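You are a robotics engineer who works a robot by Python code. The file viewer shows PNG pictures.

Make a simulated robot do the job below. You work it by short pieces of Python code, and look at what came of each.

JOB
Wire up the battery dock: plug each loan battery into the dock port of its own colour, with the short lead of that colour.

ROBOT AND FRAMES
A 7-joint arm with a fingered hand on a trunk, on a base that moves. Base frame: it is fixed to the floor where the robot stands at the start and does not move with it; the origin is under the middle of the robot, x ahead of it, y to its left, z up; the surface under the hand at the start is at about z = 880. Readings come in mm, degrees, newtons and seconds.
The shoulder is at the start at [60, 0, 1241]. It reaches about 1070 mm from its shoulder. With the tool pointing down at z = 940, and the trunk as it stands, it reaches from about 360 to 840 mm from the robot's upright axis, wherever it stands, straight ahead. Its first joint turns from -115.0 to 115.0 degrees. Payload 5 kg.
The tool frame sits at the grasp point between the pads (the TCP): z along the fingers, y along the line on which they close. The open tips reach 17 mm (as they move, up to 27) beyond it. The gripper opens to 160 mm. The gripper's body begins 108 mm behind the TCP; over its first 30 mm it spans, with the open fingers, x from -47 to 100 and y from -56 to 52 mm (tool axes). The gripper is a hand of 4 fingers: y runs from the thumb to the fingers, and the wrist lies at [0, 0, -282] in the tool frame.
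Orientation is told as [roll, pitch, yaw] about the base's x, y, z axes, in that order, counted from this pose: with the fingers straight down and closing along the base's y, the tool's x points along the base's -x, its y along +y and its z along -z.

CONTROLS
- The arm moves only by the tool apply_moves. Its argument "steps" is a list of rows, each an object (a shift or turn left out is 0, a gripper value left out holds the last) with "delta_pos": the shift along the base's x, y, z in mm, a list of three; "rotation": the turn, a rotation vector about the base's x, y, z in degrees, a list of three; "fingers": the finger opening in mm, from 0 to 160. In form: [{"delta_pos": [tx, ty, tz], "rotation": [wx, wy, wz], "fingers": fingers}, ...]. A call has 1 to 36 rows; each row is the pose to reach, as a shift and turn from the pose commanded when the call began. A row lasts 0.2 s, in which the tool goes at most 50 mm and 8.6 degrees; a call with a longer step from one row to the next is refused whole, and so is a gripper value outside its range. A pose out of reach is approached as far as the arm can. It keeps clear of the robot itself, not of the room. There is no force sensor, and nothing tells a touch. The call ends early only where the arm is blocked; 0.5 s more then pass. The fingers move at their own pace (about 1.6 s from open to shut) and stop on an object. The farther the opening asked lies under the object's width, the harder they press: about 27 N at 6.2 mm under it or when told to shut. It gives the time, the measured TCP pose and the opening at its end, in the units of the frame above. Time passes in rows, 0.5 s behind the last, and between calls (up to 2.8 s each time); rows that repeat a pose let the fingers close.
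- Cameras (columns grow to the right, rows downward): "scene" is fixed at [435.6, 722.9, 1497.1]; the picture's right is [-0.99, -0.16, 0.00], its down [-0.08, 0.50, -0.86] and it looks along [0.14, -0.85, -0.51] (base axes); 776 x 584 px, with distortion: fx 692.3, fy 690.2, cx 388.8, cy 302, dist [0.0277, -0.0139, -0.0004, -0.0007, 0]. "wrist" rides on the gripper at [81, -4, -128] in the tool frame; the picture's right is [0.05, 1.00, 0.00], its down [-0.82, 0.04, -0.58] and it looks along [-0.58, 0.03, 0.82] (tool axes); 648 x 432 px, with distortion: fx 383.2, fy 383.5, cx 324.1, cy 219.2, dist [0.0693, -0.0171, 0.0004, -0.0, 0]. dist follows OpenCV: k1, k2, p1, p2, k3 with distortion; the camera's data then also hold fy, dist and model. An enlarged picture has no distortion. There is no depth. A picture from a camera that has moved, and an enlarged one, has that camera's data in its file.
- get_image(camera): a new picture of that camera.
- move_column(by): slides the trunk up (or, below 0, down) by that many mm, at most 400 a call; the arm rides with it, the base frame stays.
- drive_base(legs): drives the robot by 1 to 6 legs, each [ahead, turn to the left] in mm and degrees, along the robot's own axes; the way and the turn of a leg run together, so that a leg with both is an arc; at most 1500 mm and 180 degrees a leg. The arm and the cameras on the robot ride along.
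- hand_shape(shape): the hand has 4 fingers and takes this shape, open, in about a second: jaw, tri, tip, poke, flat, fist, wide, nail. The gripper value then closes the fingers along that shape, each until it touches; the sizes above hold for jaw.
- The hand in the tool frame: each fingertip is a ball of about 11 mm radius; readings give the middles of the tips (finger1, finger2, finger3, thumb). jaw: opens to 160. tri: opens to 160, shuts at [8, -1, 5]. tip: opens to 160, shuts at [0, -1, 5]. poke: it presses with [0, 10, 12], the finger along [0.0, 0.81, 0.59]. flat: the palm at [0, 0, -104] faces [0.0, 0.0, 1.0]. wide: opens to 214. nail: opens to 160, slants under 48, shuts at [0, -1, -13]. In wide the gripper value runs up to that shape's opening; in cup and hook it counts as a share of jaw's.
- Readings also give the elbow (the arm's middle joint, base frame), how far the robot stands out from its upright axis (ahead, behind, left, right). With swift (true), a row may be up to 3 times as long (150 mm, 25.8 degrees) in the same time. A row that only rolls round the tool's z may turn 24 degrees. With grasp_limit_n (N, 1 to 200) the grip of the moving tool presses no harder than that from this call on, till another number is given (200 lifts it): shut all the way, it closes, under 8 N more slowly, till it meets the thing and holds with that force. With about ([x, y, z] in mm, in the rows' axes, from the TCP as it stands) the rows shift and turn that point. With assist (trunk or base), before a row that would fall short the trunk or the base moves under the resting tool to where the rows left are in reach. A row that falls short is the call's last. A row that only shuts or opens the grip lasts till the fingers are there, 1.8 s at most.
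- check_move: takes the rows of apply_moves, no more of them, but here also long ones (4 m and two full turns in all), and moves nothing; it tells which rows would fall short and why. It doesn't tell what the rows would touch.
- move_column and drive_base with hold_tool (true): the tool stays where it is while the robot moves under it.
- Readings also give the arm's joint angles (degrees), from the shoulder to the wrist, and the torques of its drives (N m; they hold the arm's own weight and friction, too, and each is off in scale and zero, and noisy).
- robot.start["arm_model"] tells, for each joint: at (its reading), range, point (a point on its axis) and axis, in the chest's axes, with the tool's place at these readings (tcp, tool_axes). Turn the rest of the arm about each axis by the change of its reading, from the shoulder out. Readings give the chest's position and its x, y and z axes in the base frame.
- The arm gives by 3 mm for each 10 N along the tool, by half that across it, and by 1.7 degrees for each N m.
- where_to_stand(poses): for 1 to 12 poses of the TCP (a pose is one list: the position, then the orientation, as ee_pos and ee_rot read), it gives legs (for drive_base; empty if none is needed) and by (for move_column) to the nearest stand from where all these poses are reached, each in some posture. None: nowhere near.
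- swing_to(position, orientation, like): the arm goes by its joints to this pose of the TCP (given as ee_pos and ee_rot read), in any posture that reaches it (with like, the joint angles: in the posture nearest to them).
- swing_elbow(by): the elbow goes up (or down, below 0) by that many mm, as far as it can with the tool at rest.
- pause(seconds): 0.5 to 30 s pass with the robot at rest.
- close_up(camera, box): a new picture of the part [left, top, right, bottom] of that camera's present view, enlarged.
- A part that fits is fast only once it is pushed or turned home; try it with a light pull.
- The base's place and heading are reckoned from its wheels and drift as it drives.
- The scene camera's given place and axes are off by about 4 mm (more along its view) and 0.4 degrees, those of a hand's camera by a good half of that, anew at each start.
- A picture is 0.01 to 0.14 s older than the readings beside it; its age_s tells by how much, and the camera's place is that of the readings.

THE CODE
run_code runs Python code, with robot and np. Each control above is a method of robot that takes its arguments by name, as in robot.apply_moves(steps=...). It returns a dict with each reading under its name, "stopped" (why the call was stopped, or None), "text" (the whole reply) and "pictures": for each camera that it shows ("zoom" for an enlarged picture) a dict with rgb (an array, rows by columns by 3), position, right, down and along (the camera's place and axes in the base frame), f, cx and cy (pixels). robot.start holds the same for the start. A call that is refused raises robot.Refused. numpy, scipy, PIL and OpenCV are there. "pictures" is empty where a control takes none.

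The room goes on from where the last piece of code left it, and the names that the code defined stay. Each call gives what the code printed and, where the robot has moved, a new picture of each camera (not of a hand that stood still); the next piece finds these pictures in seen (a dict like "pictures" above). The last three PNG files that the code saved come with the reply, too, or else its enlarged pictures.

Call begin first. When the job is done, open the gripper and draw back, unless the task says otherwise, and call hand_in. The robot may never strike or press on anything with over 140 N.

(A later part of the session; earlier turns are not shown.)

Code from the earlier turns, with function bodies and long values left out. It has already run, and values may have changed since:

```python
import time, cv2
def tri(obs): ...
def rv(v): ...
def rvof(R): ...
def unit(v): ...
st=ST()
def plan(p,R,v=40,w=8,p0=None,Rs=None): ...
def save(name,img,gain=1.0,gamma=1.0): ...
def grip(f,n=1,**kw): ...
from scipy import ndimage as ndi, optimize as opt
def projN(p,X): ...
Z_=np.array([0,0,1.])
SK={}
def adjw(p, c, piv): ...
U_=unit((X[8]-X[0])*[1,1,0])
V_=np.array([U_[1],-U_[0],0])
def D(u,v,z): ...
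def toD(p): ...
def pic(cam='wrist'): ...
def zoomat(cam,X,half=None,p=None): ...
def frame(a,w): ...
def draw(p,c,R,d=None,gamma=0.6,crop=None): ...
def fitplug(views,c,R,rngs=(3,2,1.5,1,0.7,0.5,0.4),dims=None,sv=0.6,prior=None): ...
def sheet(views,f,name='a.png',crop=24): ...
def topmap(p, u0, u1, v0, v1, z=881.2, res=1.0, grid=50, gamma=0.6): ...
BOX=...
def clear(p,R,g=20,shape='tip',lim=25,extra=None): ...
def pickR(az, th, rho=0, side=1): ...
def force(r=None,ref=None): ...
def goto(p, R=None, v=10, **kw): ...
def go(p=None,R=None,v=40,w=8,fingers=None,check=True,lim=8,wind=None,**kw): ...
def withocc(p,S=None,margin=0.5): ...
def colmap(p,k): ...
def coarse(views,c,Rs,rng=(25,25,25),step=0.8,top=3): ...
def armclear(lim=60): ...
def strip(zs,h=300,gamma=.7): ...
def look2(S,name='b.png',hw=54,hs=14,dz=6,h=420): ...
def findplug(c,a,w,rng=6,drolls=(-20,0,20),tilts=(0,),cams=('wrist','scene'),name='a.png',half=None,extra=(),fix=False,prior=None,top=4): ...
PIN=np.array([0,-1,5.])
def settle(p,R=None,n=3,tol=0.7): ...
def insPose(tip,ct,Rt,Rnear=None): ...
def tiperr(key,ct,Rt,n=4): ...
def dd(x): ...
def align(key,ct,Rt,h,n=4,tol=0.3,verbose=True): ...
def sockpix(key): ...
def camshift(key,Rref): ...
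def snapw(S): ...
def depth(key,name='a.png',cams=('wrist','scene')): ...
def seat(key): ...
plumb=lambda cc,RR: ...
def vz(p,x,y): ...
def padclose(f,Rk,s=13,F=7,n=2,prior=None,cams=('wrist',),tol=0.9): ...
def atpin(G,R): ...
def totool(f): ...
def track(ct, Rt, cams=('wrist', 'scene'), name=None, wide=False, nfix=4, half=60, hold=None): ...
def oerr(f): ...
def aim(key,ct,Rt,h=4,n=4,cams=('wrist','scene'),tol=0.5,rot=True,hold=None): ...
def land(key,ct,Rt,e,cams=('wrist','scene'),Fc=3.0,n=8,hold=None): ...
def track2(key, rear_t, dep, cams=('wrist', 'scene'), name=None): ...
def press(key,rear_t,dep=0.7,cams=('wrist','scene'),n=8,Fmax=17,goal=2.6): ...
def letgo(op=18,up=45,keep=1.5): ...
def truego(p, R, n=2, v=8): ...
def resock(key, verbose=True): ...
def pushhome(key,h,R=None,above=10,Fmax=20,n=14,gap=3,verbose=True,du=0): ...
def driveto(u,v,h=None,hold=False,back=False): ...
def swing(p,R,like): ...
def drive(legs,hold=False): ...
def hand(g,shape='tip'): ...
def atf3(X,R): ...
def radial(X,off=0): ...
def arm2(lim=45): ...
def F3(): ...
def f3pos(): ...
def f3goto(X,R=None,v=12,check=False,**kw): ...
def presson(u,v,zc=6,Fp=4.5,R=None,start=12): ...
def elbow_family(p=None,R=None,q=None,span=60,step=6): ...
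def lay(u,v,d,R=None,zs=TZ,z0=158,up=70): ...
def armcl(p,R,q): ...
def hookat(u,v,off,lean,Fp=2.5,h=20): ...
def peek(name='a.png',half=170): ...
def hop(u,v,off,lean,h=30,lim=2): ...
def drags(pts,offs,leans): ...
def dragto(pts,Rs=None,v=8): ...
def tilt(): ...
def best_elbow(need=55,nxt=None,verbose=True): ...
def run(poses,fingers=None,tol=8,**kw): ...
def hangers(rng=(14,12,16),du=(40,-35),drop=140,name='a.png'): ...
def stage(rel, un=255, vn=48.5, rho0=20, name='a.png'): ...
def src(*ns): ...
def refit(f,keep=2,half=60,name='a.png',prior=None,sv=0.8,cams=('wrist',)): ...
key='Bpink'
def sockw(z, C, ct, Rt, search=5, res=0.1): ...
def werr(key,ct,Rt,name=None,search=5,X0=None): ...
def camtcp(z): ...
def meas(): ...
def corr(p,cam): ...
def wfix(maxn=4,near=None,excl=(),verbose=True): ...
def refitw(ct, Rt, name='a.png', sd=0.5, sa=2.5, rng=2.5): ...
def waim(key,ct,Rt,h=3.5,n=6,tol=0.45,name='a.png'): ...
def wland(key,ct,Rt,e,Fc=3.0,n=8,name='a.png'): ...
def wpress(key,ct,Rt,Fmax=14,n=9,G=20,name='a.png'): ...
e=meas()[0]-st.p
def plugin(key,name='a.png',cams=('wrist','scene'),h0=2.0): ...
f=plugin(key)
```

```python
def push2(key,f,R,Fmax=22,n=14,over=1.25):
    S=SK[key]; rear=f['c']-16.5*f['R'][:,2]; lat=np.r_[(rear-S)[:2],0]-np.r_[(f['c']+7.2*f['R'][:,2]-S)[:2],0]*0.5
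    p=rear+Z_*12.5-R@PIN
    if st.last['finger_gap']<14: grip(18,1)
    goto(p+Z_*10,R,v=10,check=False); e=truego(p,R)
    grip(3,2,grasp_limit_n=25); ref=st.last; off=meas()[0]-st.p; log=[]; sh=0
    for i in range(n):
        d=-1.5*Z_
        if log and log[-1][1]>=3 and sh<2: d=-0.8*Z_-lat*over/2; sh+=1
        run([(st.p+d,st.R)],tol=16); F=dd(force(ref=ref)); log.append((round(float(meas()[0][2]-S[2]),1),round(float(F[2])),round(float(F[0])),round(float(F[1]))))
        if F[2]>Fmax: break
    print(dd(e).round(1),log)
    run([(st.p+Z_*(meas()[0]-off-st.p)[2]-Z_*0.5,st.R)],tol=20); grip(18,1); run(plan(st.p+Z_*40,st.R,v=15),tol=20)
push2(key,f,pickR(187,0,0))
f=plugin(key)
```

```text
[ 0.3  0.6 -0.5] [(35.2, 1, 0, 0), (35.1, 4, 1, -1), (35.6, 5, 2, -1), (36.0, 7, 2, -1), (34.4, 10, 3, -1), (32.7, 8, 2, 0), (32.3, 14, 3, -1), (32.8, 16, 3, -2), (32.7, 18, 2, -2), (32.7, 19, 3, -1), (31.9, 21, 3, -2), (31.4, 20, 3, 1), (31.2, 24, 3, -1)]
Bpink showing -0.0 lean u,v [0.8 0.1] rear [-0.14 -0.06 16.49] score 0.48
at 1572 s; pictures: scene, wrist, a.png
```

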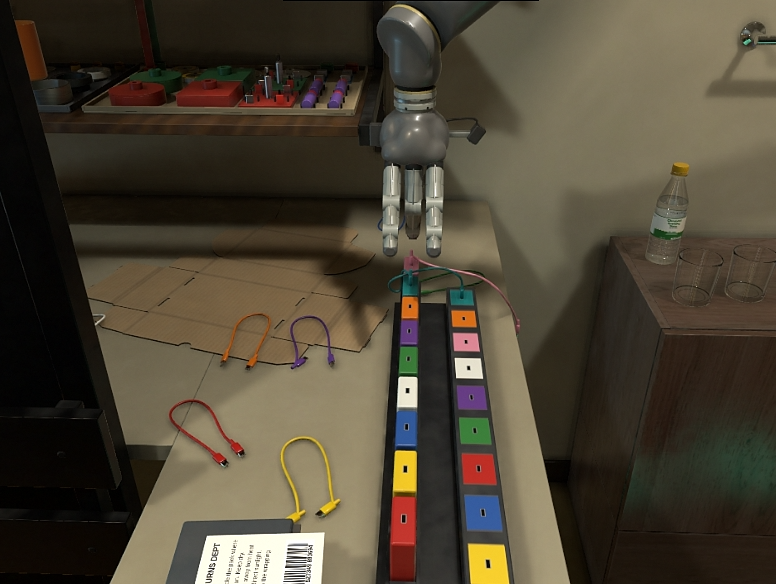

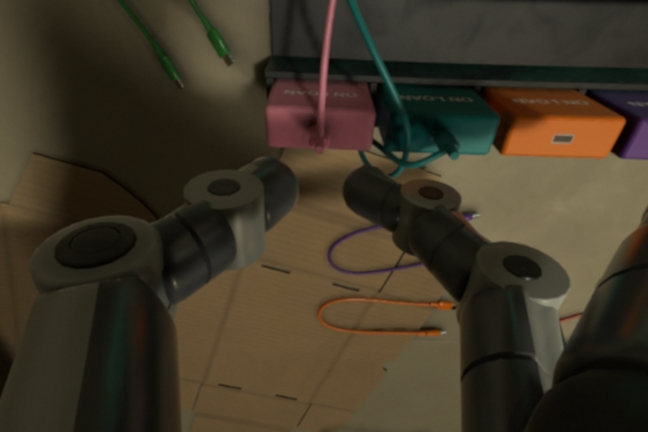

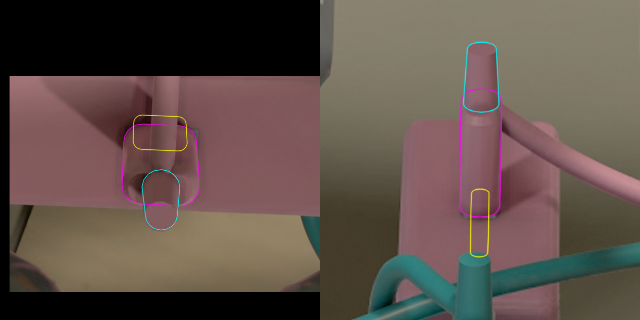

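```python
seat('Bpink')
go(D(-280,0,1080),v=20)
go(D(-300,-130,990),pickR(187,-15,0),v=20); armclear()
zs=zoomat('scene',D(-300,-100,870),40); zw=pic('wrist')
save('a.png',zs['rgb'],gamma=.6)
```

```text
clear [] elbow [-194.56 -381.62 1595.  ]
at 1576 s; pictures: scene, wrist, a.png
```

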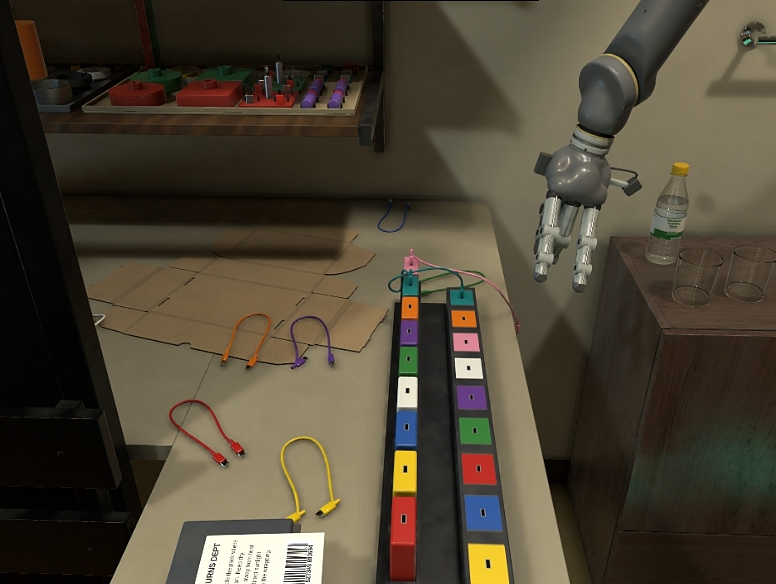

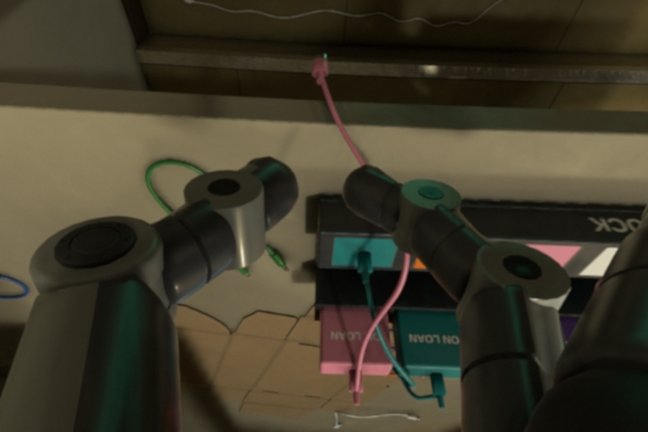

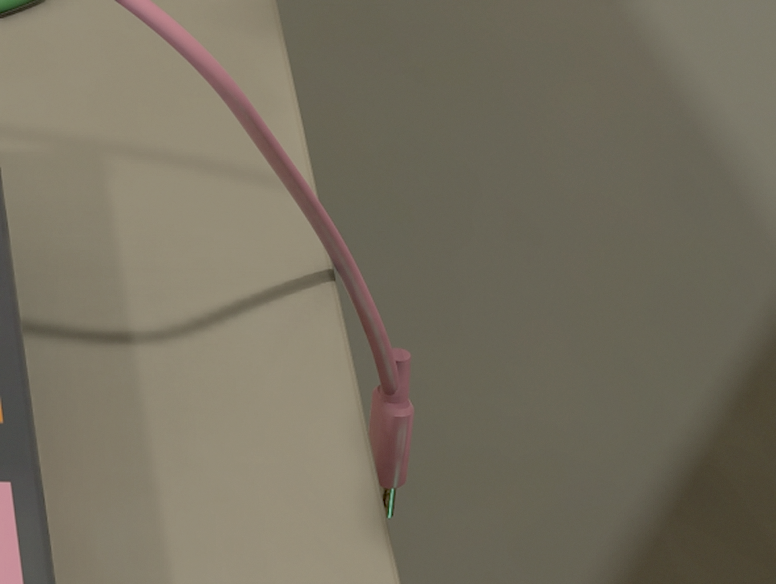

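```python
X,e=tri([(zs,391,485),(zw,321,62)]); print(toD(X),e)
f=findplug(X,-Z_,U_,rng=5,drolls=(-45,-20,0,20,45),name='a.png',prior=plumb,fix=True); fP=f; st.keep=st.V[:2]
for th in (0,-10,-15,-20,-25):
  for az in (187,):
    Rk=pickR(az,th,0); G=f['c']-11.5*f['R'][:,2]; print(th,az,clear(atpin(G,Rk),Rk,18,'tip',15))
```

```text
[-302.13 -103.33  827.91] [1.2, 1.2]
wfix: no socket
plug c [-302.79 -103.28  829.59] a [-0.  0. -1.] w [ 0.99 -0.16 -0.  ] score 0.55 offs [-0.45 -0.37  0.62]
0 187 [(-24.6, 'outer', 'table'), (-3.6, 'thumb', 'table'), (-2.3, 'finger', 'table')]
-10 187 [(-25.0, 'outer', 'table'), (-0.5, 'thumb', 'table'), (0.8, 'finger', 'table')]
-15 187 [(-23.9, 'outer', 'table'), (0.1, 'thumb', 'table'), (1.4, 'finger', 'table')]
-20 187 [(-21.6, 'outer', 'table'), (0.7, 'thumb', 'table'), (2.0, 'finger', 'table')]
-25 187 [(-19.0, 'outer', 'table'), (1.3, 'thumb', 'table'), (2.5, 'finger', 'table')]
at 1576 s; pictures: a.png
```

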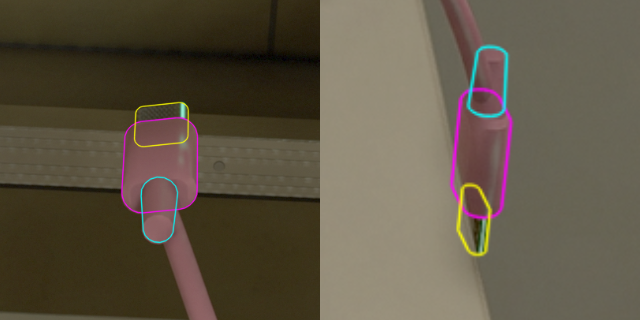

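```python
def pinchopts(f,azs,ths=(0,-8,-16,-24,-32),rhos=(-10,0,10),s=11.5,g=16,top=12):
    out=[]; G=f['c']-s*f['R'][:,2]
    for az in azs:
        for th in ths:
            for rho in rhos:
                Rk=pickR(az,th,rho); c=clear(atpin(G,Rk),Rk,g,'tip',20); m=c[0][0] if c else 20
                mis=np.degrees(np.arccos(min(1,abs(Rk[:,1]@f['R'][:,0]))))
                out.append((m,az,th,rho,round(mis),c[:2]))
    for th in ths:
        for o in sorted([o for o in out if o[2]==th],key=lambda o:-o[0])[:3]: print(o)
pinchopts(fP,range(187,232,5))
print(hand(16,'tip')['thumb'][::3].round(0))
print(hand(16,'tip')['outer'][::6].round(0))
```

```text
(-9.6, 187, 0, 10, 14, [(-9.6, 'outer', 'table'), (-4.2, 'thumb', 'table')])
(-9.6, 192, 0, 10, 11, [(-9.6, 'outer', 'table'), (-9.3, 'thumb', 'table')])
(-11.0, 202, 0, -10, 12, [(-11.0, 'thumb', 'table'), (-4.8, 'outer', 'table')])
(-5.7, 187, -8, 10, 14, [(-5.7, 'outer', 'table'), (-0.3, 'thumb', 'table')])
(-5.7, 192, -8, 10, 11, [(-5.7, 'outer', 'table'), (-2.7, 'thumb', 'table')])
(-5.8, 197, -8, -10, 10, [(-5.8, 'outer', 'table'), (-4.6, 'thumb', 'table')])
(-2.2, 187, -16, 10, 14, [(-2.2, 'outer', 'table'), (0.9, 'finger', 'table')])
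(-2.2, 192, -16, 10, 11, [(-2.2, 'outer', 'table'), (-0.9, 'thumb', 'table')])
(-3.3, 197, -16, 10, 10, [(-3.3, 'thumb', 'table'), (0.9, 'outer', 'table')])
(0.8, 187, -24, 10, 14, [(0.8, 'outer', 'table'), (1.2, 'finger', 'table')])
(0.6, 192, -24, 10, 11, [(0.6, 'thumb', 'table'), (0.8, 'outer', 'table')])
(-1.6, 197, -24, 10, 10, [(-1.6, 'thumb', 'table'), (4.7, 'finger', 'table')])
(1.6, 187, -32, 10, 14, [(1.6, 'finger', 'table'), (3.2, 'outer', 'table')])
(1.6, 192, -32, 10, 11, [(1.6, 'thumb', 'table'), (3.1, 'finger', 'table')])
(-0.1, 197, -32, 10, 10, [(-0.1, 'thumb', 'table'), (4.5, 'finger', 'table')])
[[  0. -20.   4.  12.]
 [  0. -30. -14.  13.]
 [  0. -37. -25.  13.]
 [  0. -49. -41.  14.]
 [  0. -57. -52.  15.]
 [  0. -51. -76.  15.]
 [  0. -45. -99.  16.]]
[[ 30. 125. -14.  10.]
 [ 30. 108. -35.  12.]
 [ 30.  82. -65.  13.]
 [ 30.  57. -87.  14.]
 [-30. 118. -22.  11.]
 [-30.  99. -45.  12.]
 [-30.  77. -69.  13.]
 [-30.  47. -96.  14.]]
at 1576 s; pictures: none, as the robot has not moved
```

```python
def cord3(n0,d0,views,L=100,step=5,beam=60,name='a.png'):
    Ms=[]
    for p in views:
        ppm=p['f']/np.linalg.norm(n0-p['position']); C=colmap(p,1.0); Ms.append(ndi.gaussian_filter(C,1.1*ppm))
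    def sc(X):
        s=1
        for p,M in zip(views,Ms):
            uv=projN(p,X); m=ndi.map_coordinates(M,[uv[:,1],uv[:,0]],order=1,cval=0.25)
            if 'occ' in p: m=np.where(p['occ'](X),0.35,m)
            s=s*(m+0.03)
        return np.log(s)
    B=[(0.,[np.array(n0)],unit(d0))]; rs_=np.random.RandomState(0)
    for i in range(int(L/step)):
        N=[]
        for s,P,d in B:
            k=400 if i==0 else 40; Dn=d+rs_.randn(k,3)*(0.6 if i==0 else 0.13); Dn/=np.linalg.norm(Dn,axis=1)[:,None]
            X=P[-1]+Dn*step; t=s+sc(X)-(0.5 if i==0 else 6)*np.sum((Dn-d)**2,1)
            N+=[(t[j],P+[X[j]],Dn[j]) for j in np.argsort(-t)[:(beam if i==0 else 6)]]
        B=sorted(N,key=lambda b:-b[0])[:beam]
    P=np.array(B[0][1]); P[1:-1]=ndi.gaussian_filter1d(P,0.8,axis=0,mode='nearest')[1:-1]
    if name:
        ims=[]
        for p in views:
            im=(255*(p['rgb']/255.)**.6).astype(np.uint8)
            for q in projN(p,P): cv2.circle(im,(int(q[0]),int(q[1])),2,(0,255,255),-1)
            ims.append(dict(rgb=im))
        save(name,strip(ims,380))
    return P
neck=fP['c']-16.5*fP['R'][:,2]
Vc=[withocc(zoomat('wrist',neck+Z_*35+V_*20,130)),withocc(zoomat('scene',neck+Z_*45+V_*25,50))]
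P=cord3(neck,Z_+0.3*V_,Vc,L=110); print(np.array([toD(x) for x in P]).round(1))
```

```text
[[-302.8 -103.3  846.1]
 [-301.5 -101.9  850.8]
 [-300.2 -100.5  855.3]
 [-298.8  -98.9  859.9]
 [-297.2  -97.3  864.3]
 [-295.5  -95.6  868.7]
 [-293.6  -93.8  873. ]
 [-291.7  -92.   877.2]
 [-289.7  -90.1  881.4]
 [-287.5  -88.3  885.5]
 [-285.2  -86.4  889.5]
 [-282.8  -84.6  893.5]
 [-280.3  -82.7  897.4]
 [-277.6  -80.8  901.2]
 [-275.   -78.9  904.9]
 [-272.4  -76.9  908.7]
 [-269.8  -74.9  912.5]
 [-267.2  -72.9  916.2]
 [-264.6  -70.9  920. ]
 [-262.   -68.9  923.8]
 [-259.6  -66.8  927.7]
 [-257.2  -64.8  931.5]
 [-254.8  -62.8  935.4]]
at 1576 s; pictures: a.png
```

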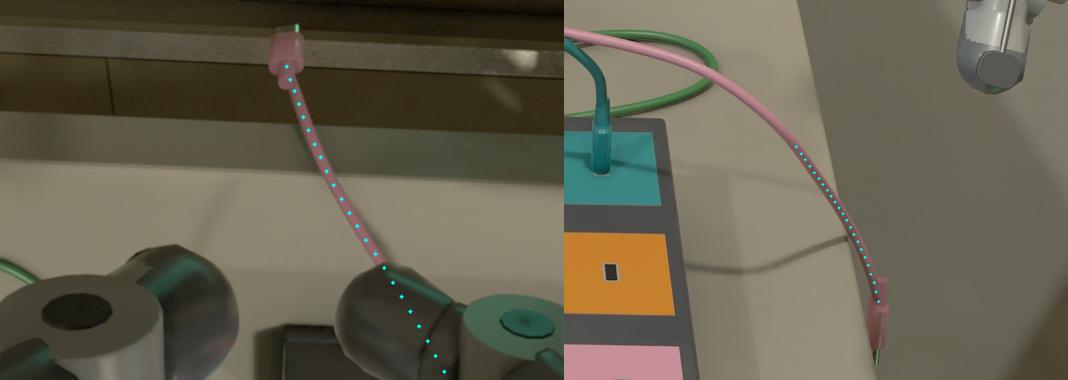

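```python
zs=pic('scene'); zw=pic('wrist')
a=topmap(zoomat('scene',D(-280,-90,881),60),-360,-200,-125,-60,res=0.25,grid=10); b=topmap(zoomat('wrist',D(-290,-90,881),150),-360,-200,-125,-60,res=0.25,grid=10)
c=topmap(zoomat('scene',D(100,-90,881),130),0,200,-125,-60,res=0.3125,grid=10)
save('a.png',np.vstack([a,b,c[:,:a.shape[1]]]))
```

```text
at 1576 s; pictures: a.png
```

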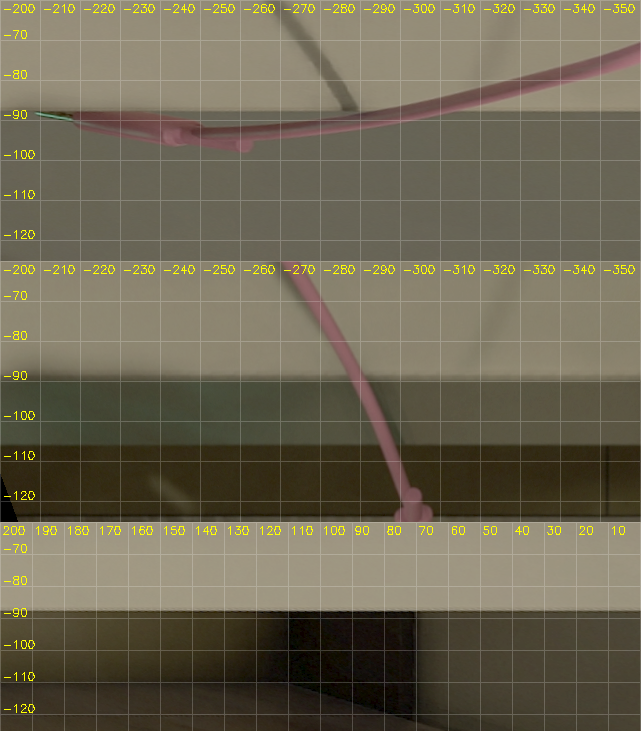

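```python
BOX['table']=[(-790,406),(-88.5,386),(852,881.2)]
def pinchopts(f,azs,ths=(0,-8,-12,-16,-20,-24),rhos=(-10,-5,0,5,10),s=11.5,g=15):
    out=[]; G=f['c']-s*f['R'][:,2]
    for az in azs:
        for th in ths:
            for rho in rhos:
                Rk=pickR(az,th,rho); c=clear(atpin(G,Rk),Rk,g,'tip',20)+clear(atpin(G,Rk),Rk,7,'tip',20); c.sort(); m=c[0][0] if c else 20
                mis=np.degrees(np.arccos(min(1,abs(Rk[:,1]@f['R'][:,0]))))
                out.append((m,az,th,rho,round(mis),[x[1] for x in c[:1]]))
    for th in ths: print(sorted([o for o in out if o[2]==th],key=lambda o:-o[0])[:4])
pinchopts(fP,range(190,218,3))
print(hand(7,'tip')['outer'][:3])
```

```text
[(-5.7, 199, 0, -10, 10, ['outer']), (-6.4, 199, 0, -5, 6, ['thumb']), (-7.0, 202, 0, -10, 12, ['thumb']), (-8.2, 196, 0, 5, 5, ['outer'])]
[(-0.7, 199, -8, -10, 10, ['thumb']), (-1.5, 199, -8, -5, 6, ['thumb']), (-2.0, 196, -8, 10, 10, ['outer']), (-2.4, 202, -8, -10, 12, ['thumb'])]
[(0.3, 196, -12, 10, 10, ['outer']), (-0.2, 199, -12, -10, 10, ['thumb']), (-0.2, 199, -12, -5, 6, ['thumb']), (-0.2, 199, -12, 0, 3, ['thumb'])]
[(2.0, 196, -16, 10, 10, ['thumb']), (1.3, 196, -16, -10, 10, ['thumb']), (1.3, 196, -16, -5, 5, ['outer']), (1.0, 196, -16, 0, 0, ['outer'])]
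[(2.9, 196, -20, 10, 10, ['thumb']), (2.4, 196, -20, 5, 5, ['outer']), (2.2, 196, -20, 0, 0, ['thumb']), (1.9, 196, -20, -5, 5, ['thumb'])]
[(3.8, 196, -24, 10, 10, ['thumb']), (3.3, 196, -24, 5, 5, ['thumb']), (3.1, 193, -24, 10, 11, ['outer']), (2.7, 196, -24, 0, 0, ['thumb'])]
[[ 30.  125.  -14.   10. ]
 [ 30.  121.6 -18.2  10.4]
 [ 30.  118.2 -22.4  10.8]]
at 1576 s; pictures: none, as the robot has not moved
```

```python
Rk=pickR(197,-18,4); G=fP['c']-11.5*fP['R'][:,2]; p=atpin(G,Rk)
go(p-V_*45+Z_*110,Rk,v=20,fingers=18); go(p-V_*45+Z_*10,Rk,v=15); armclear()
print(st.last['fingertips'])
f=refit(fP,prior=plumb,name='a.png',cams=('wrist','scene'))
```

```text
clear [(47.8, 'thumb', 'table'), (51.3, 'outer', 'table'), (55.8, 'finger', 'table')] elbow [-279.92 -413.27 1468.1 ]
[[29.7, 125.0, -14.8], [0.4, 18.5, 6.6], [-30.2, 124.9, -14.9], [0.1, -22.4, 4.1]]
refit c [-303.32 -103.33  829.22] as seen now [-304.39 -103.81  829.16] a [-0.    0.01 -1.  ] w [ 0.99 -0.17 -0.  ] score 0.60
at 1579 s; pictures: scene, wrist, a.png
```

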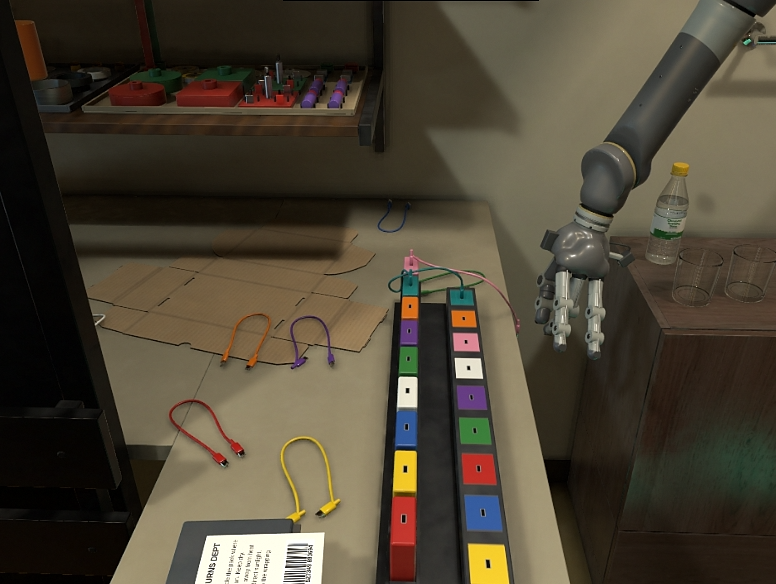

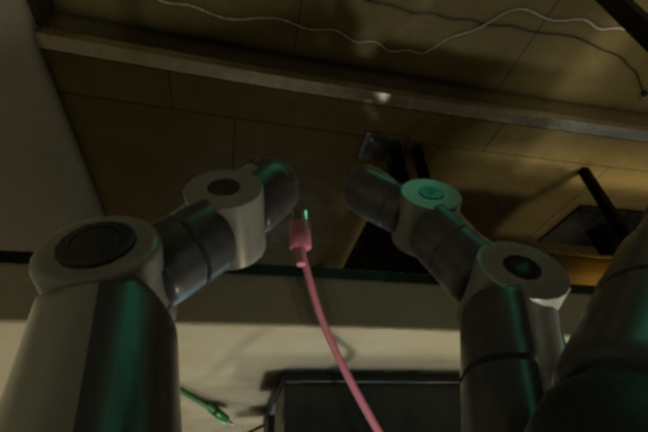

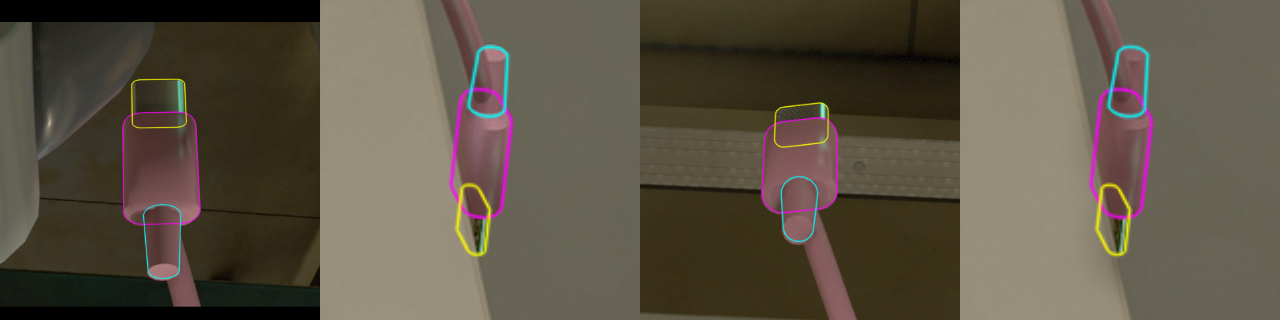

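```python
st.keep=[st.V[0],st.V[1],st.V[2]]
def padclose(f,Rk,s=11.5,F=8,n=4,prior=None,cams=('wrist',),tol=0.7,close=True):
    for i in range(n+1):
        pm,Rm=meas(); G=f['c']+f['offs'][0]-s*f['R'][:,2]; e=G-(pm+Rm@PIN); et=Rm.T@e; ep=f['R'].T@e
        print('  pinch error (tool)',et)
        if i and abs(et[0])<tol and abs(et[2])<1.4*tol and abs(et[1])<1.6 or i==n: break
        run(plan(st.p+e*(1 if np.linalg.norm(e)>4 else 0.7),Rk,v=5)); f=refit(f,prior=prior,name=None,cams=cams)
    st.fp=f; st.zpre=zoomat('wrist',G,54)
    if close: r=grip(0,2,grasp_limit_n=F); print('gap',r['finger_gap'],r['fingertips'])
    ct=Rm.T@(f['c']+f['offs'][0]-pm); Rt=Rm.T@f['R']; ct[1]=-1.2+s*Rt[1,2]*0.5
    return ct,Rt
G=f['c']+f['offs'][0]-11.5*f['R'][:,2]
goto(atpin(G,Rk)-V_*14,Rk,v=8,check=False); f=refit(f,prior=plumb,name=None)
ct,Rt=padclose(f,Rk,prior=plumb)
z=zoomat('wrist',G,54); save('b.png',strip([st.zpre,z],350),gamma=.6); print(ct,Rt)
```

```text
refit c [-303.61 -103.6   829.37] as seen now [-304.51 -103.87  829.28] a [-0.    0.01 -1.  ] w [ 0.99 -0.17 -0.  ] score 0.66
  pinch error (tool) [-12.25  -2.48   4.48]
refit c [-303.67 -103.62  829.33] as seen now [-304.66 -104.05  829.07] a [-0.    0.01 -1.  ] w [ 0.98 -0.17 -0.  ] score 0.67
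  pinch error (tool) [-1.41 -0.24  0.25]
refit c [-303.4  -103.55  829.51] as seen now [-303.73 -103.68  829.7 ] a [-0.    0.01 -1.  ] w [ 0.98 -0.17 -0.  ] score 0.67
  pinch error (tool) [ 0.54 -0.59 -0.33]
gap 9.8 [[29.8, 107.4, -1.1], [0.3, 13.6, 4.7], [-30.0, 110.5, -3.5], [0.2, -16.0, 2.8]]
[ 3.95 -1.62 15.62] [[ 0.03 -0.95  0.3 ]
 [ 1.    0.01 -0.07]
 [ 0.07  0.3   0.95]]
at 1583 s; pictures: scene, wrist, b.png
```

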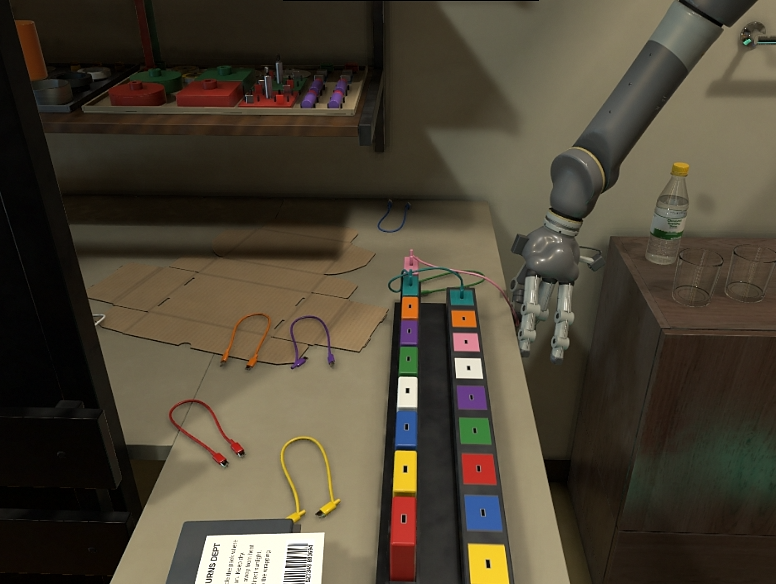

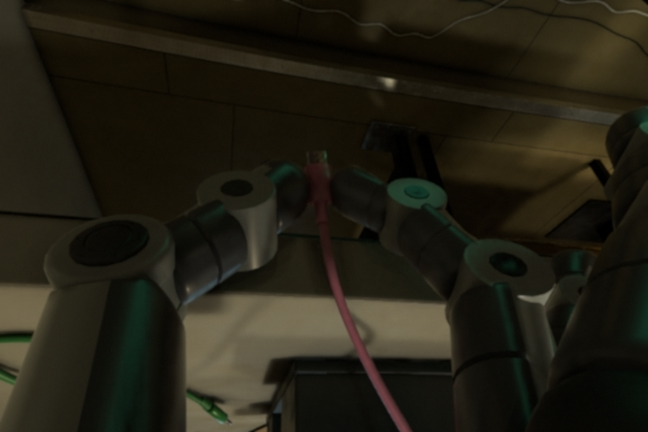

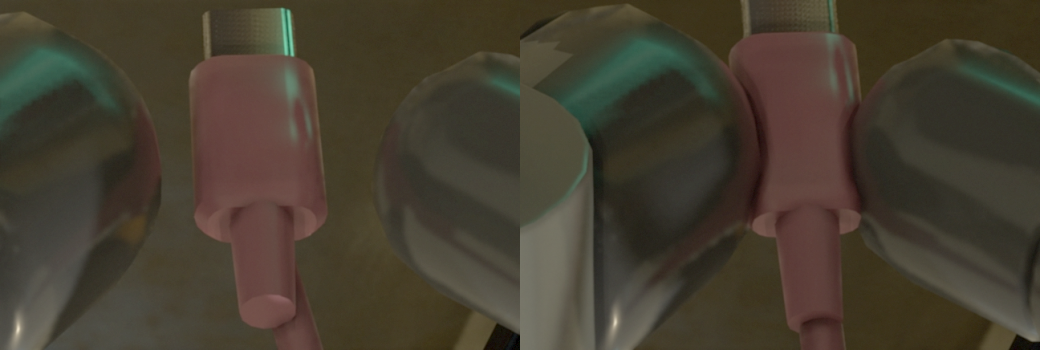

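```python
st.keep=None
run(plan(st.p-V_*14+Z_*10,st.R,v=5))
def refitw(ct,Rt,name='a.png',sd=0.5,sa=6,rng=2.5,angs=(0,),s=11.5):
    pm,Rm=meas(); c0=pm+Rm@ct; R0_=Rm@Rt; V=[withocc(zoomat('wrist',c0-4*R0_[:,2],60),margin=0)]; V[0]['sv']=0.01
    n0=c0-s*R0_[:,2]; r=unit(n0-V[0]['position']); res=[]
    for a in angs:
        Ra=rv(Rm[:,1]*a)@R0_; ca=n0+s*Ra[:,2]
        pr=lambda cc,RR: np.r_[(cc-s*RR[:,2]-n0)@r/sd*6,rvof(RR@Ra.T)/sa*3]
        _,c,R=coarse(V,ca,[Ra],(rng,)*3,step=0.5,top=1)[0]; c=c-r*((c-ca)@r)
        res+=[fitplug(V,cc,Ra,rngs=(1.5,1,.7,.5,.4),prior=pr) for cc in (c,ca)]
    f=max(res,key=lambda f:f['score'])
    ct=Rm.T@(f['c']-pm); Rt=Rm.T@f['R']; a=Rt[:,2]
    print('in hand',ct,'pinch',ct-s*a,'theta %.1f skew %.1f'%(np.degrees(np.arctan2(a[0],a[2])),np.degrees(np.arcsin(a[1]))),'w',Rt[:,0],'score %.2f'%f['score'],st.last['finger_gap'])
    if name: sheet(V,f,name)
    return ct,Rt
ct,Rt=refitw(ct,Rt,angs=(0,10,20))
```

```text
in hand [ 5.76 -2.33 14.63] pinch [ 0.34 -1.34  4.54] theta 28.3 skew -4.9 w [0.04 1.   0.07] score 0.50 9.8
at 1584 s; pictures: scene, wrist, a.png
```

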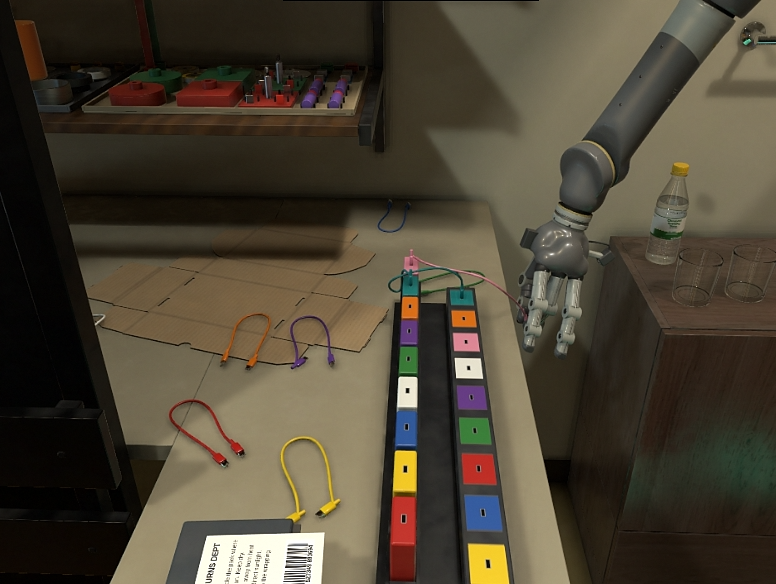

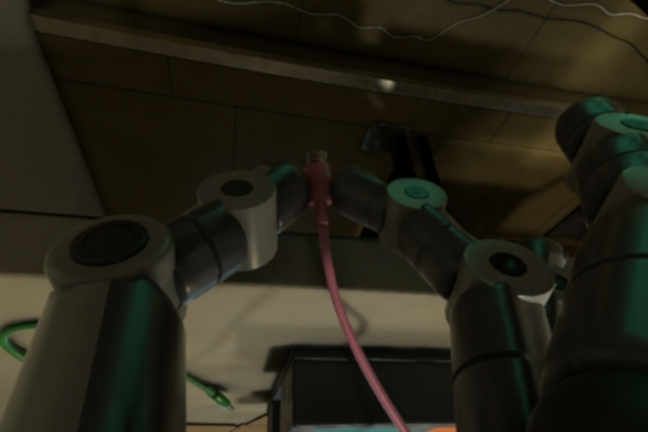

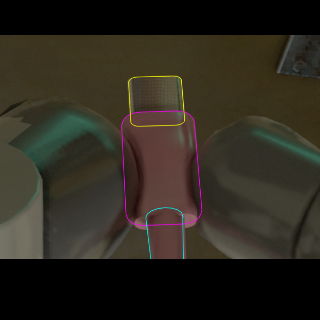

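```python
key='Ppink'
pI,RI=insPose(SK[key]+Z_*4,ct,Rt); print(dd(RI[:,1]),dd(RI[:,2]),clear(pI-Z_*7,RI,7,'tip',20))
go(D(-285,-125,915),v=10,check=False); go(D(-230,-95,975),RI,v=10,lim=3); go(pI+Z_*25,RI,v=10,lim=3)
ct,Rt=refitw(ct,Rt,angs=(0,))
```

```text
[1.   0.   0.09] [ 0.07  0.47 -0.88] [(-0.0, 'outer', 'dock'), (3.1, 'thumb', 'dock'), (5.6, 'finger', 'dock')]
in hand [ 5.97 -2.13 14.45] pinch [ 0.31 -0.98  4.5 ] theta 29.6 skew -5.7 w [0.05 0.99 0.08] score 0.49 9.7
at 1592 s; pictures: scene, wrist, a.png
```

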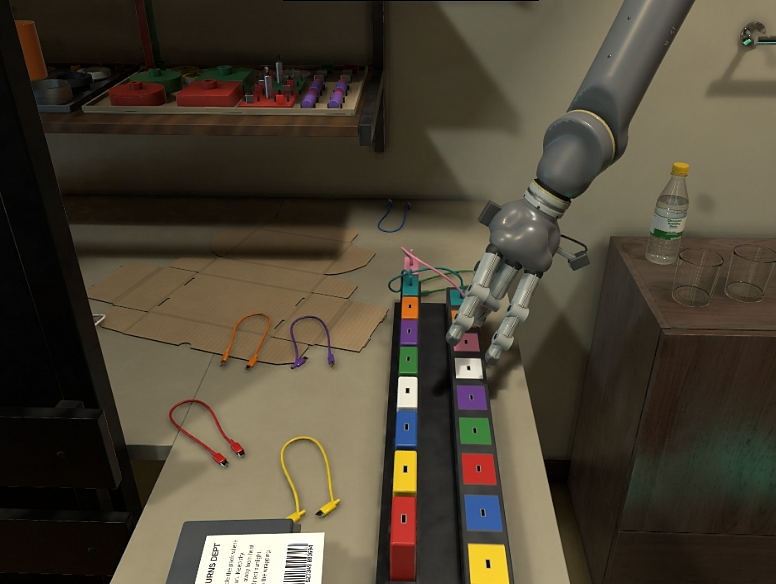

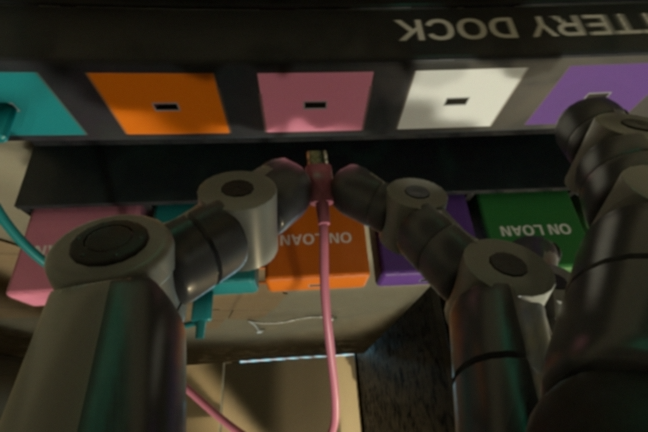

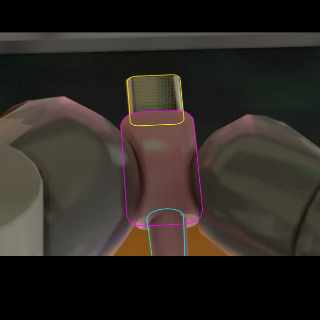

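```python
e=waim(key,ct,Rt,h=3.5,tol=0.6,name='b.png')
e=wland(key,ct,Rt,e,Fc=2.5)
```

```text
aim [-0.4  -1.6  24.18] 3.7
  aim [ 0.33 -1.76  1.3 ] 3.7
  aim [ 0.29 -0.46 -0.04] 3.5
  land [0.4  1.09 1.92] F [ 0.  -0.1  0.4] 3.4
  land [ 0.24 -0.47  1.65] F [-0.1 -0.3  0.4] 2.6
  land [ 0.29  1.51 -1.18] F [ 0.1 -0.2  1.6] 2.7
  land [-0.54  1.01 -1.97] F [ 0.5 -0.2  2.5] 1.5
at 1597 s; pictures: scene, wrist, b.png, a.png
```

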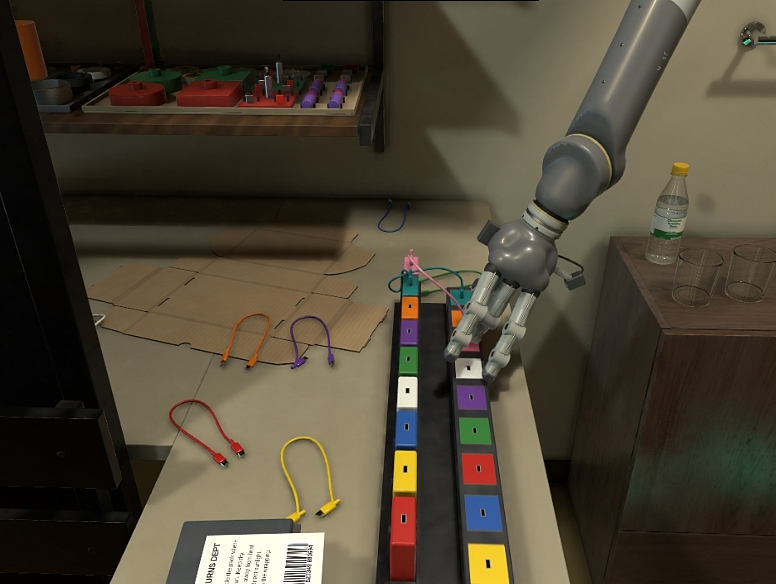

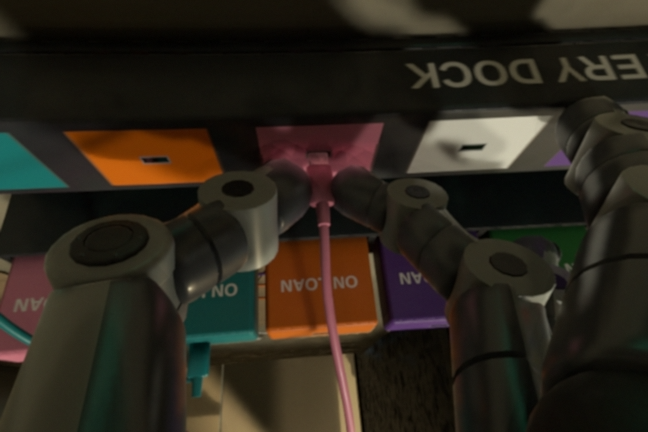

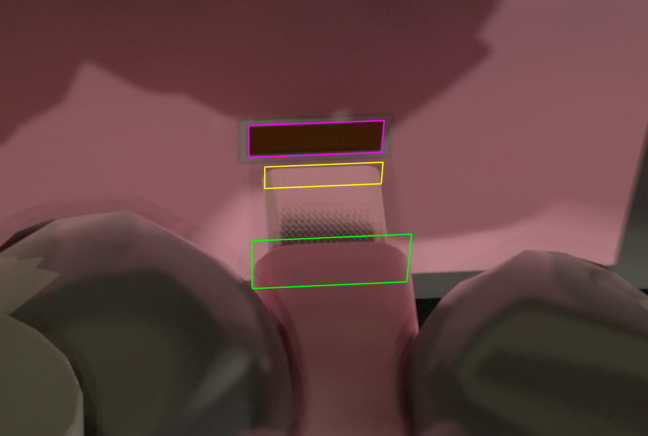

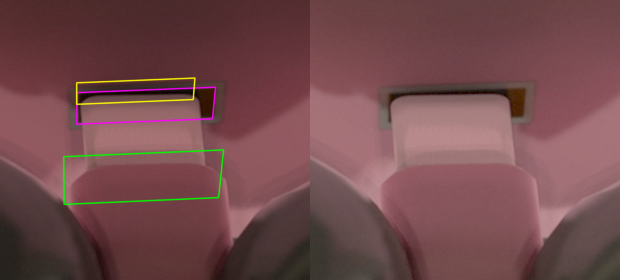

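```python
def quick(ct,Rt,s=11.5,sa=5):
    pm,Rm=meas(); c0=pm+Rm@ct; Ra=Rm@Rt; V=[withocc(zoomat('wrist',c0-4*Ra[:,2],54),margin=0)]; V[0]['sv']=0.01
    n0=c0-s*Ra[:,2]; r=unit(n0-V[0]['position'])
    pr=lambda cc,RR: np.r_[(cc-s*RR[:,2]-n0)@r/0.5*6,rvof(RR@Ra.T)/sa*3]
    f=fitplug(V,c0,Ra,rngs=(1.2,.8,.5,.4),prior=pr); st.z=V[0]; st.im=draw(V[0],f['c'],f['R'],crop=22)
    return f,Rm.T@(f['c']-pm),Rm.T@f['R']
def wpress(key,ct,Rt,Fmax=14,n=4,G=20,name='a.png'):
    if G: grip(0,1,grasp_limit_n=G)
    ims=[]; i2=[]
    for i in range(n):
        run([(st.p-1.3*Z_,st.R)],tol=14); F=force(ref=st.ref); f,ct,Rt=quick(ct,Rt); a=dd(f['R'][:,2])
        print('  press tip',dd(f['c']+7.2*f['R'][:,2]-SK[key]).round(1),'lean',np.degrees(-a[:2]).round(1),'pinch',(ct-11.5*Rt[:,2]).round(1),'F',dd(F).round(1),'%.2f'%f['score'],st.last['finger_gap'])
        ims.append((255*(st.z['rgb'][20:420,200:450]/255.)**.5))
        if F[2]>Fmax: break
    if name: save(name,np.hstack(ims[-5:]))
    return ct,Rt
ct2,Rt2=wpress(key,ct,Rt,n=3)
```

```text
press tip [-1.2  1.1 -1.9] lean [-1.2 -2.6] pinch [-0.  -0.7  4.3] F [0.3 0.6 2.6] 0.35 8.1
  press tip [-0.3  2.2 -2.6] lean [-1.8 -5.3] pinch [ 0.  -0.9  4.3] F [0.6 0.3 6.2] 0.32 8.0
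  press tip [-0.2  2.9 -2.8] lean [-1.6 -7.6] pinch [ 0.1 -0.5  4.3] F [ 0.6 -0.2 12.3] 0.40 8.0
at 1599 s; pictures: scene, wrist, a.png
```

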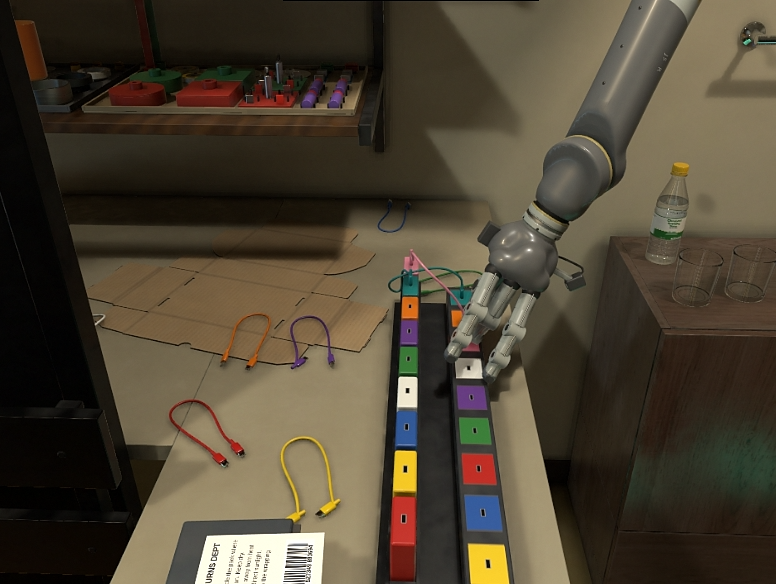

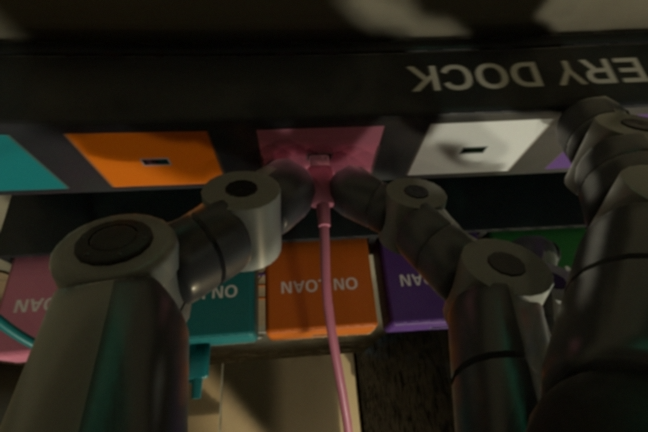

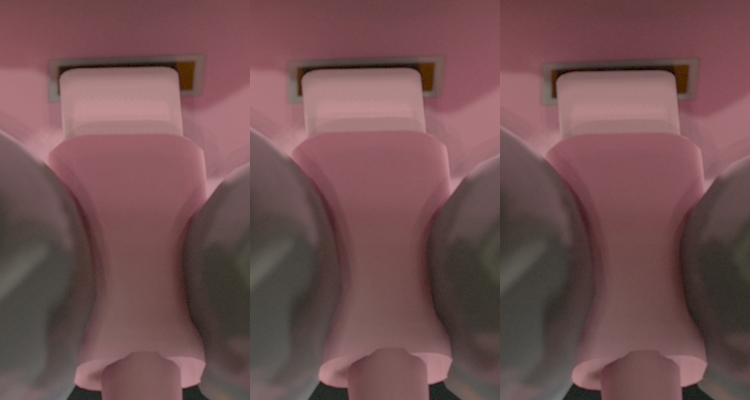

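```python
def tips():
    pm,Rm=meas(); return np.array([toD(pm+Rm@np.array(t)) for t in st.last['fingertips']]).round(1)
print(tips())
ct2,Rt2=wpress(key,ct,Rt,n=2,G=0,Fmax=19); print(tips())
```

```text
[[ -37.   -26.5  930.4]
 [-119.6    0.3  936.1]
 [ -39.    26.9  960.3]
 [-146.5   -0.   936.4]]
  press tip [-0.8  0.5 -2.1] lean [-0.5 -1.3] pinch [-0.4 -0.4  4.1] F [0.4 1.5 9.4] 0.36 8.0
  press tip [-0.7  1.2 -2.3] lean [-1.1 -3.2] pinch [-0.4 -0.2  4.1] F [ 0.6 -1.8 16.4] 0.47 8.1
[[ -37.6  -27.   930.3]
 [-120.3   -0.2  936.2]
 [ -39.5   26.4  960.2]
 [-146.8   -1.5  937.1]]
at 1599 s; pictures: scene, wrist, a.png
```

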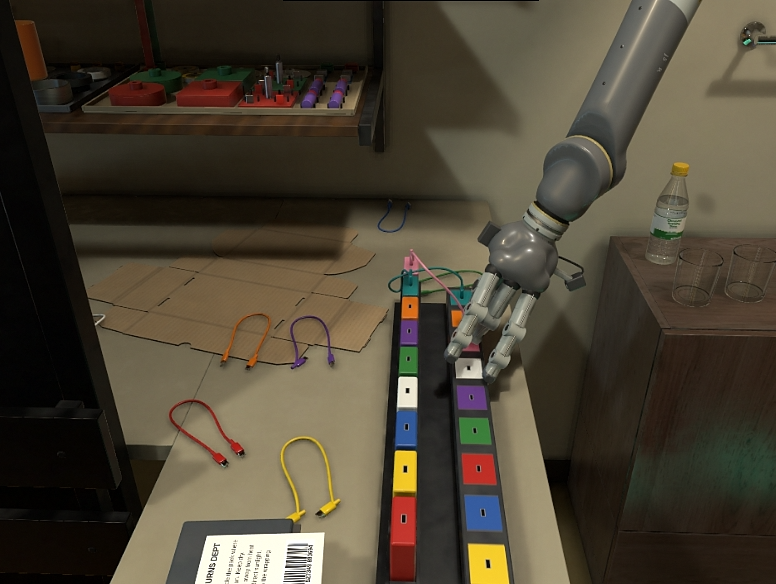

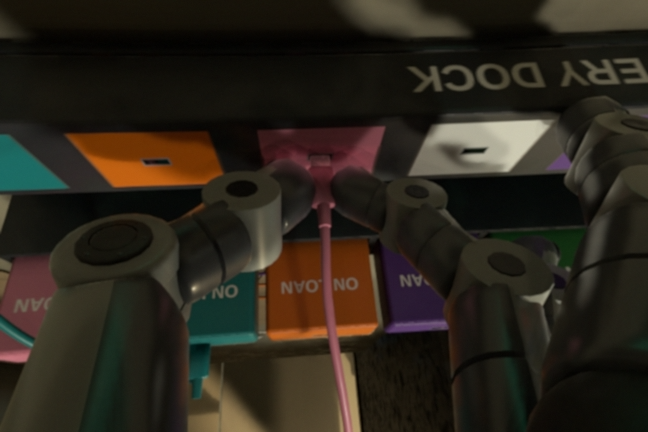

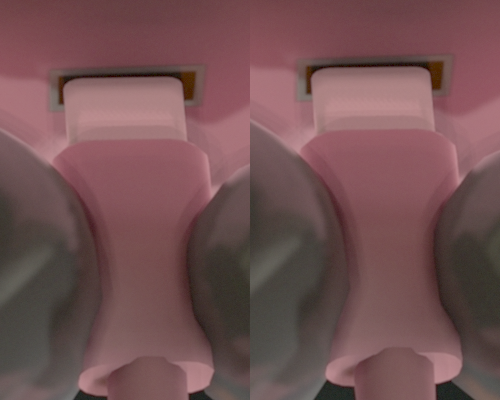

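```python
run([(st.p+Z_*3.5,st.R)],tol=14); grip(0,1,grasp_limit_n=10); print(dd(force(ref=st.ref)))
ct2,Rt2=ct.copy(),Rt.copy(); ims=[]
def pivotin(key,ct,Rt,ang,step=3.0,s=11.5):
    ims=[]; n=int(np.ceil(abs(ang)/step))
    for i in range(n):
        nt=ct-s*Rt[:,2]; piv=st.p+st.R@nt; a=ang/n; Q=rv(st.R[:,1]*a)
        run([(piv+Q@(st.p-piv),Q@st.R)],tol=14)
        Rt=rv([0,-a,0])@Rt; ct=nt+s*Rt[:,2]
        F=force(ref=st.ref); f,ct,Rt=quick(ct,Rt); aa=dd(f['R'][:,2]); pm,Rm=meas()
        print('  pivot theta %.1f'%np.degrees(np.arctan2(Rt[0,2],Rt[2,2])),'pinch-S',dd(pm+Rm@nt-SK[key]).round(1),'lean',np.degrees(-aa[:2]).round(1),'pinch',(ct-s*Rt[:,2]).round(1),'F',dd(F).round(1),'%.2f'%f['score'],st.last['finger_gap'])
        ims.append((255*(st.z['rgb'][20:420,200:450]/255.)**.5))
    save('a.png',np.hstack(ims[-5:])); return ct,Rt
print(dd((rv(st.R[:,1]*9)@st.R)[:,2]),dd(st.R[:,2]))
ct2,Rt2=pivotin(key,ct2,Rt2,9); print(tips())
```

```text
[ 0.71 -1.18  7.14]
[ 0.09  0.35 -0.93] [ 0.09  0.49 -0.87]
  pivot theta 25.4 pinch-S [-1.7 -0.4 15.7] lean [-1.6 -1.3] pinch [-0.1 -0.7  4.2] F [2.2 0.7 7.2] 0.34 9.5
  pivot theta 19.9 pinch-S [-1.4  1.4 16.8] lean [-1.6 -3.9] pinch [ 0.2 -0.6  4.4] F [2.5 1.3 6.3] 0.40 9.7
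  pivot theta 15.1 pinch-S [-1.3  0.2 16.1] lean [-1.4 -5.6] pinch [ 0.2 -0.6  4.4] F [2.8 2.  5.6] 0.36 9.9
[[ -37.9  -28.4  935.7]
 [-119.1    0.9  936.7]
 [ -40.6   28.8  957.2]
 [-147.5   -0.2  937.3]]
at 1604 s; pictures: scene, wrist, a.png
```

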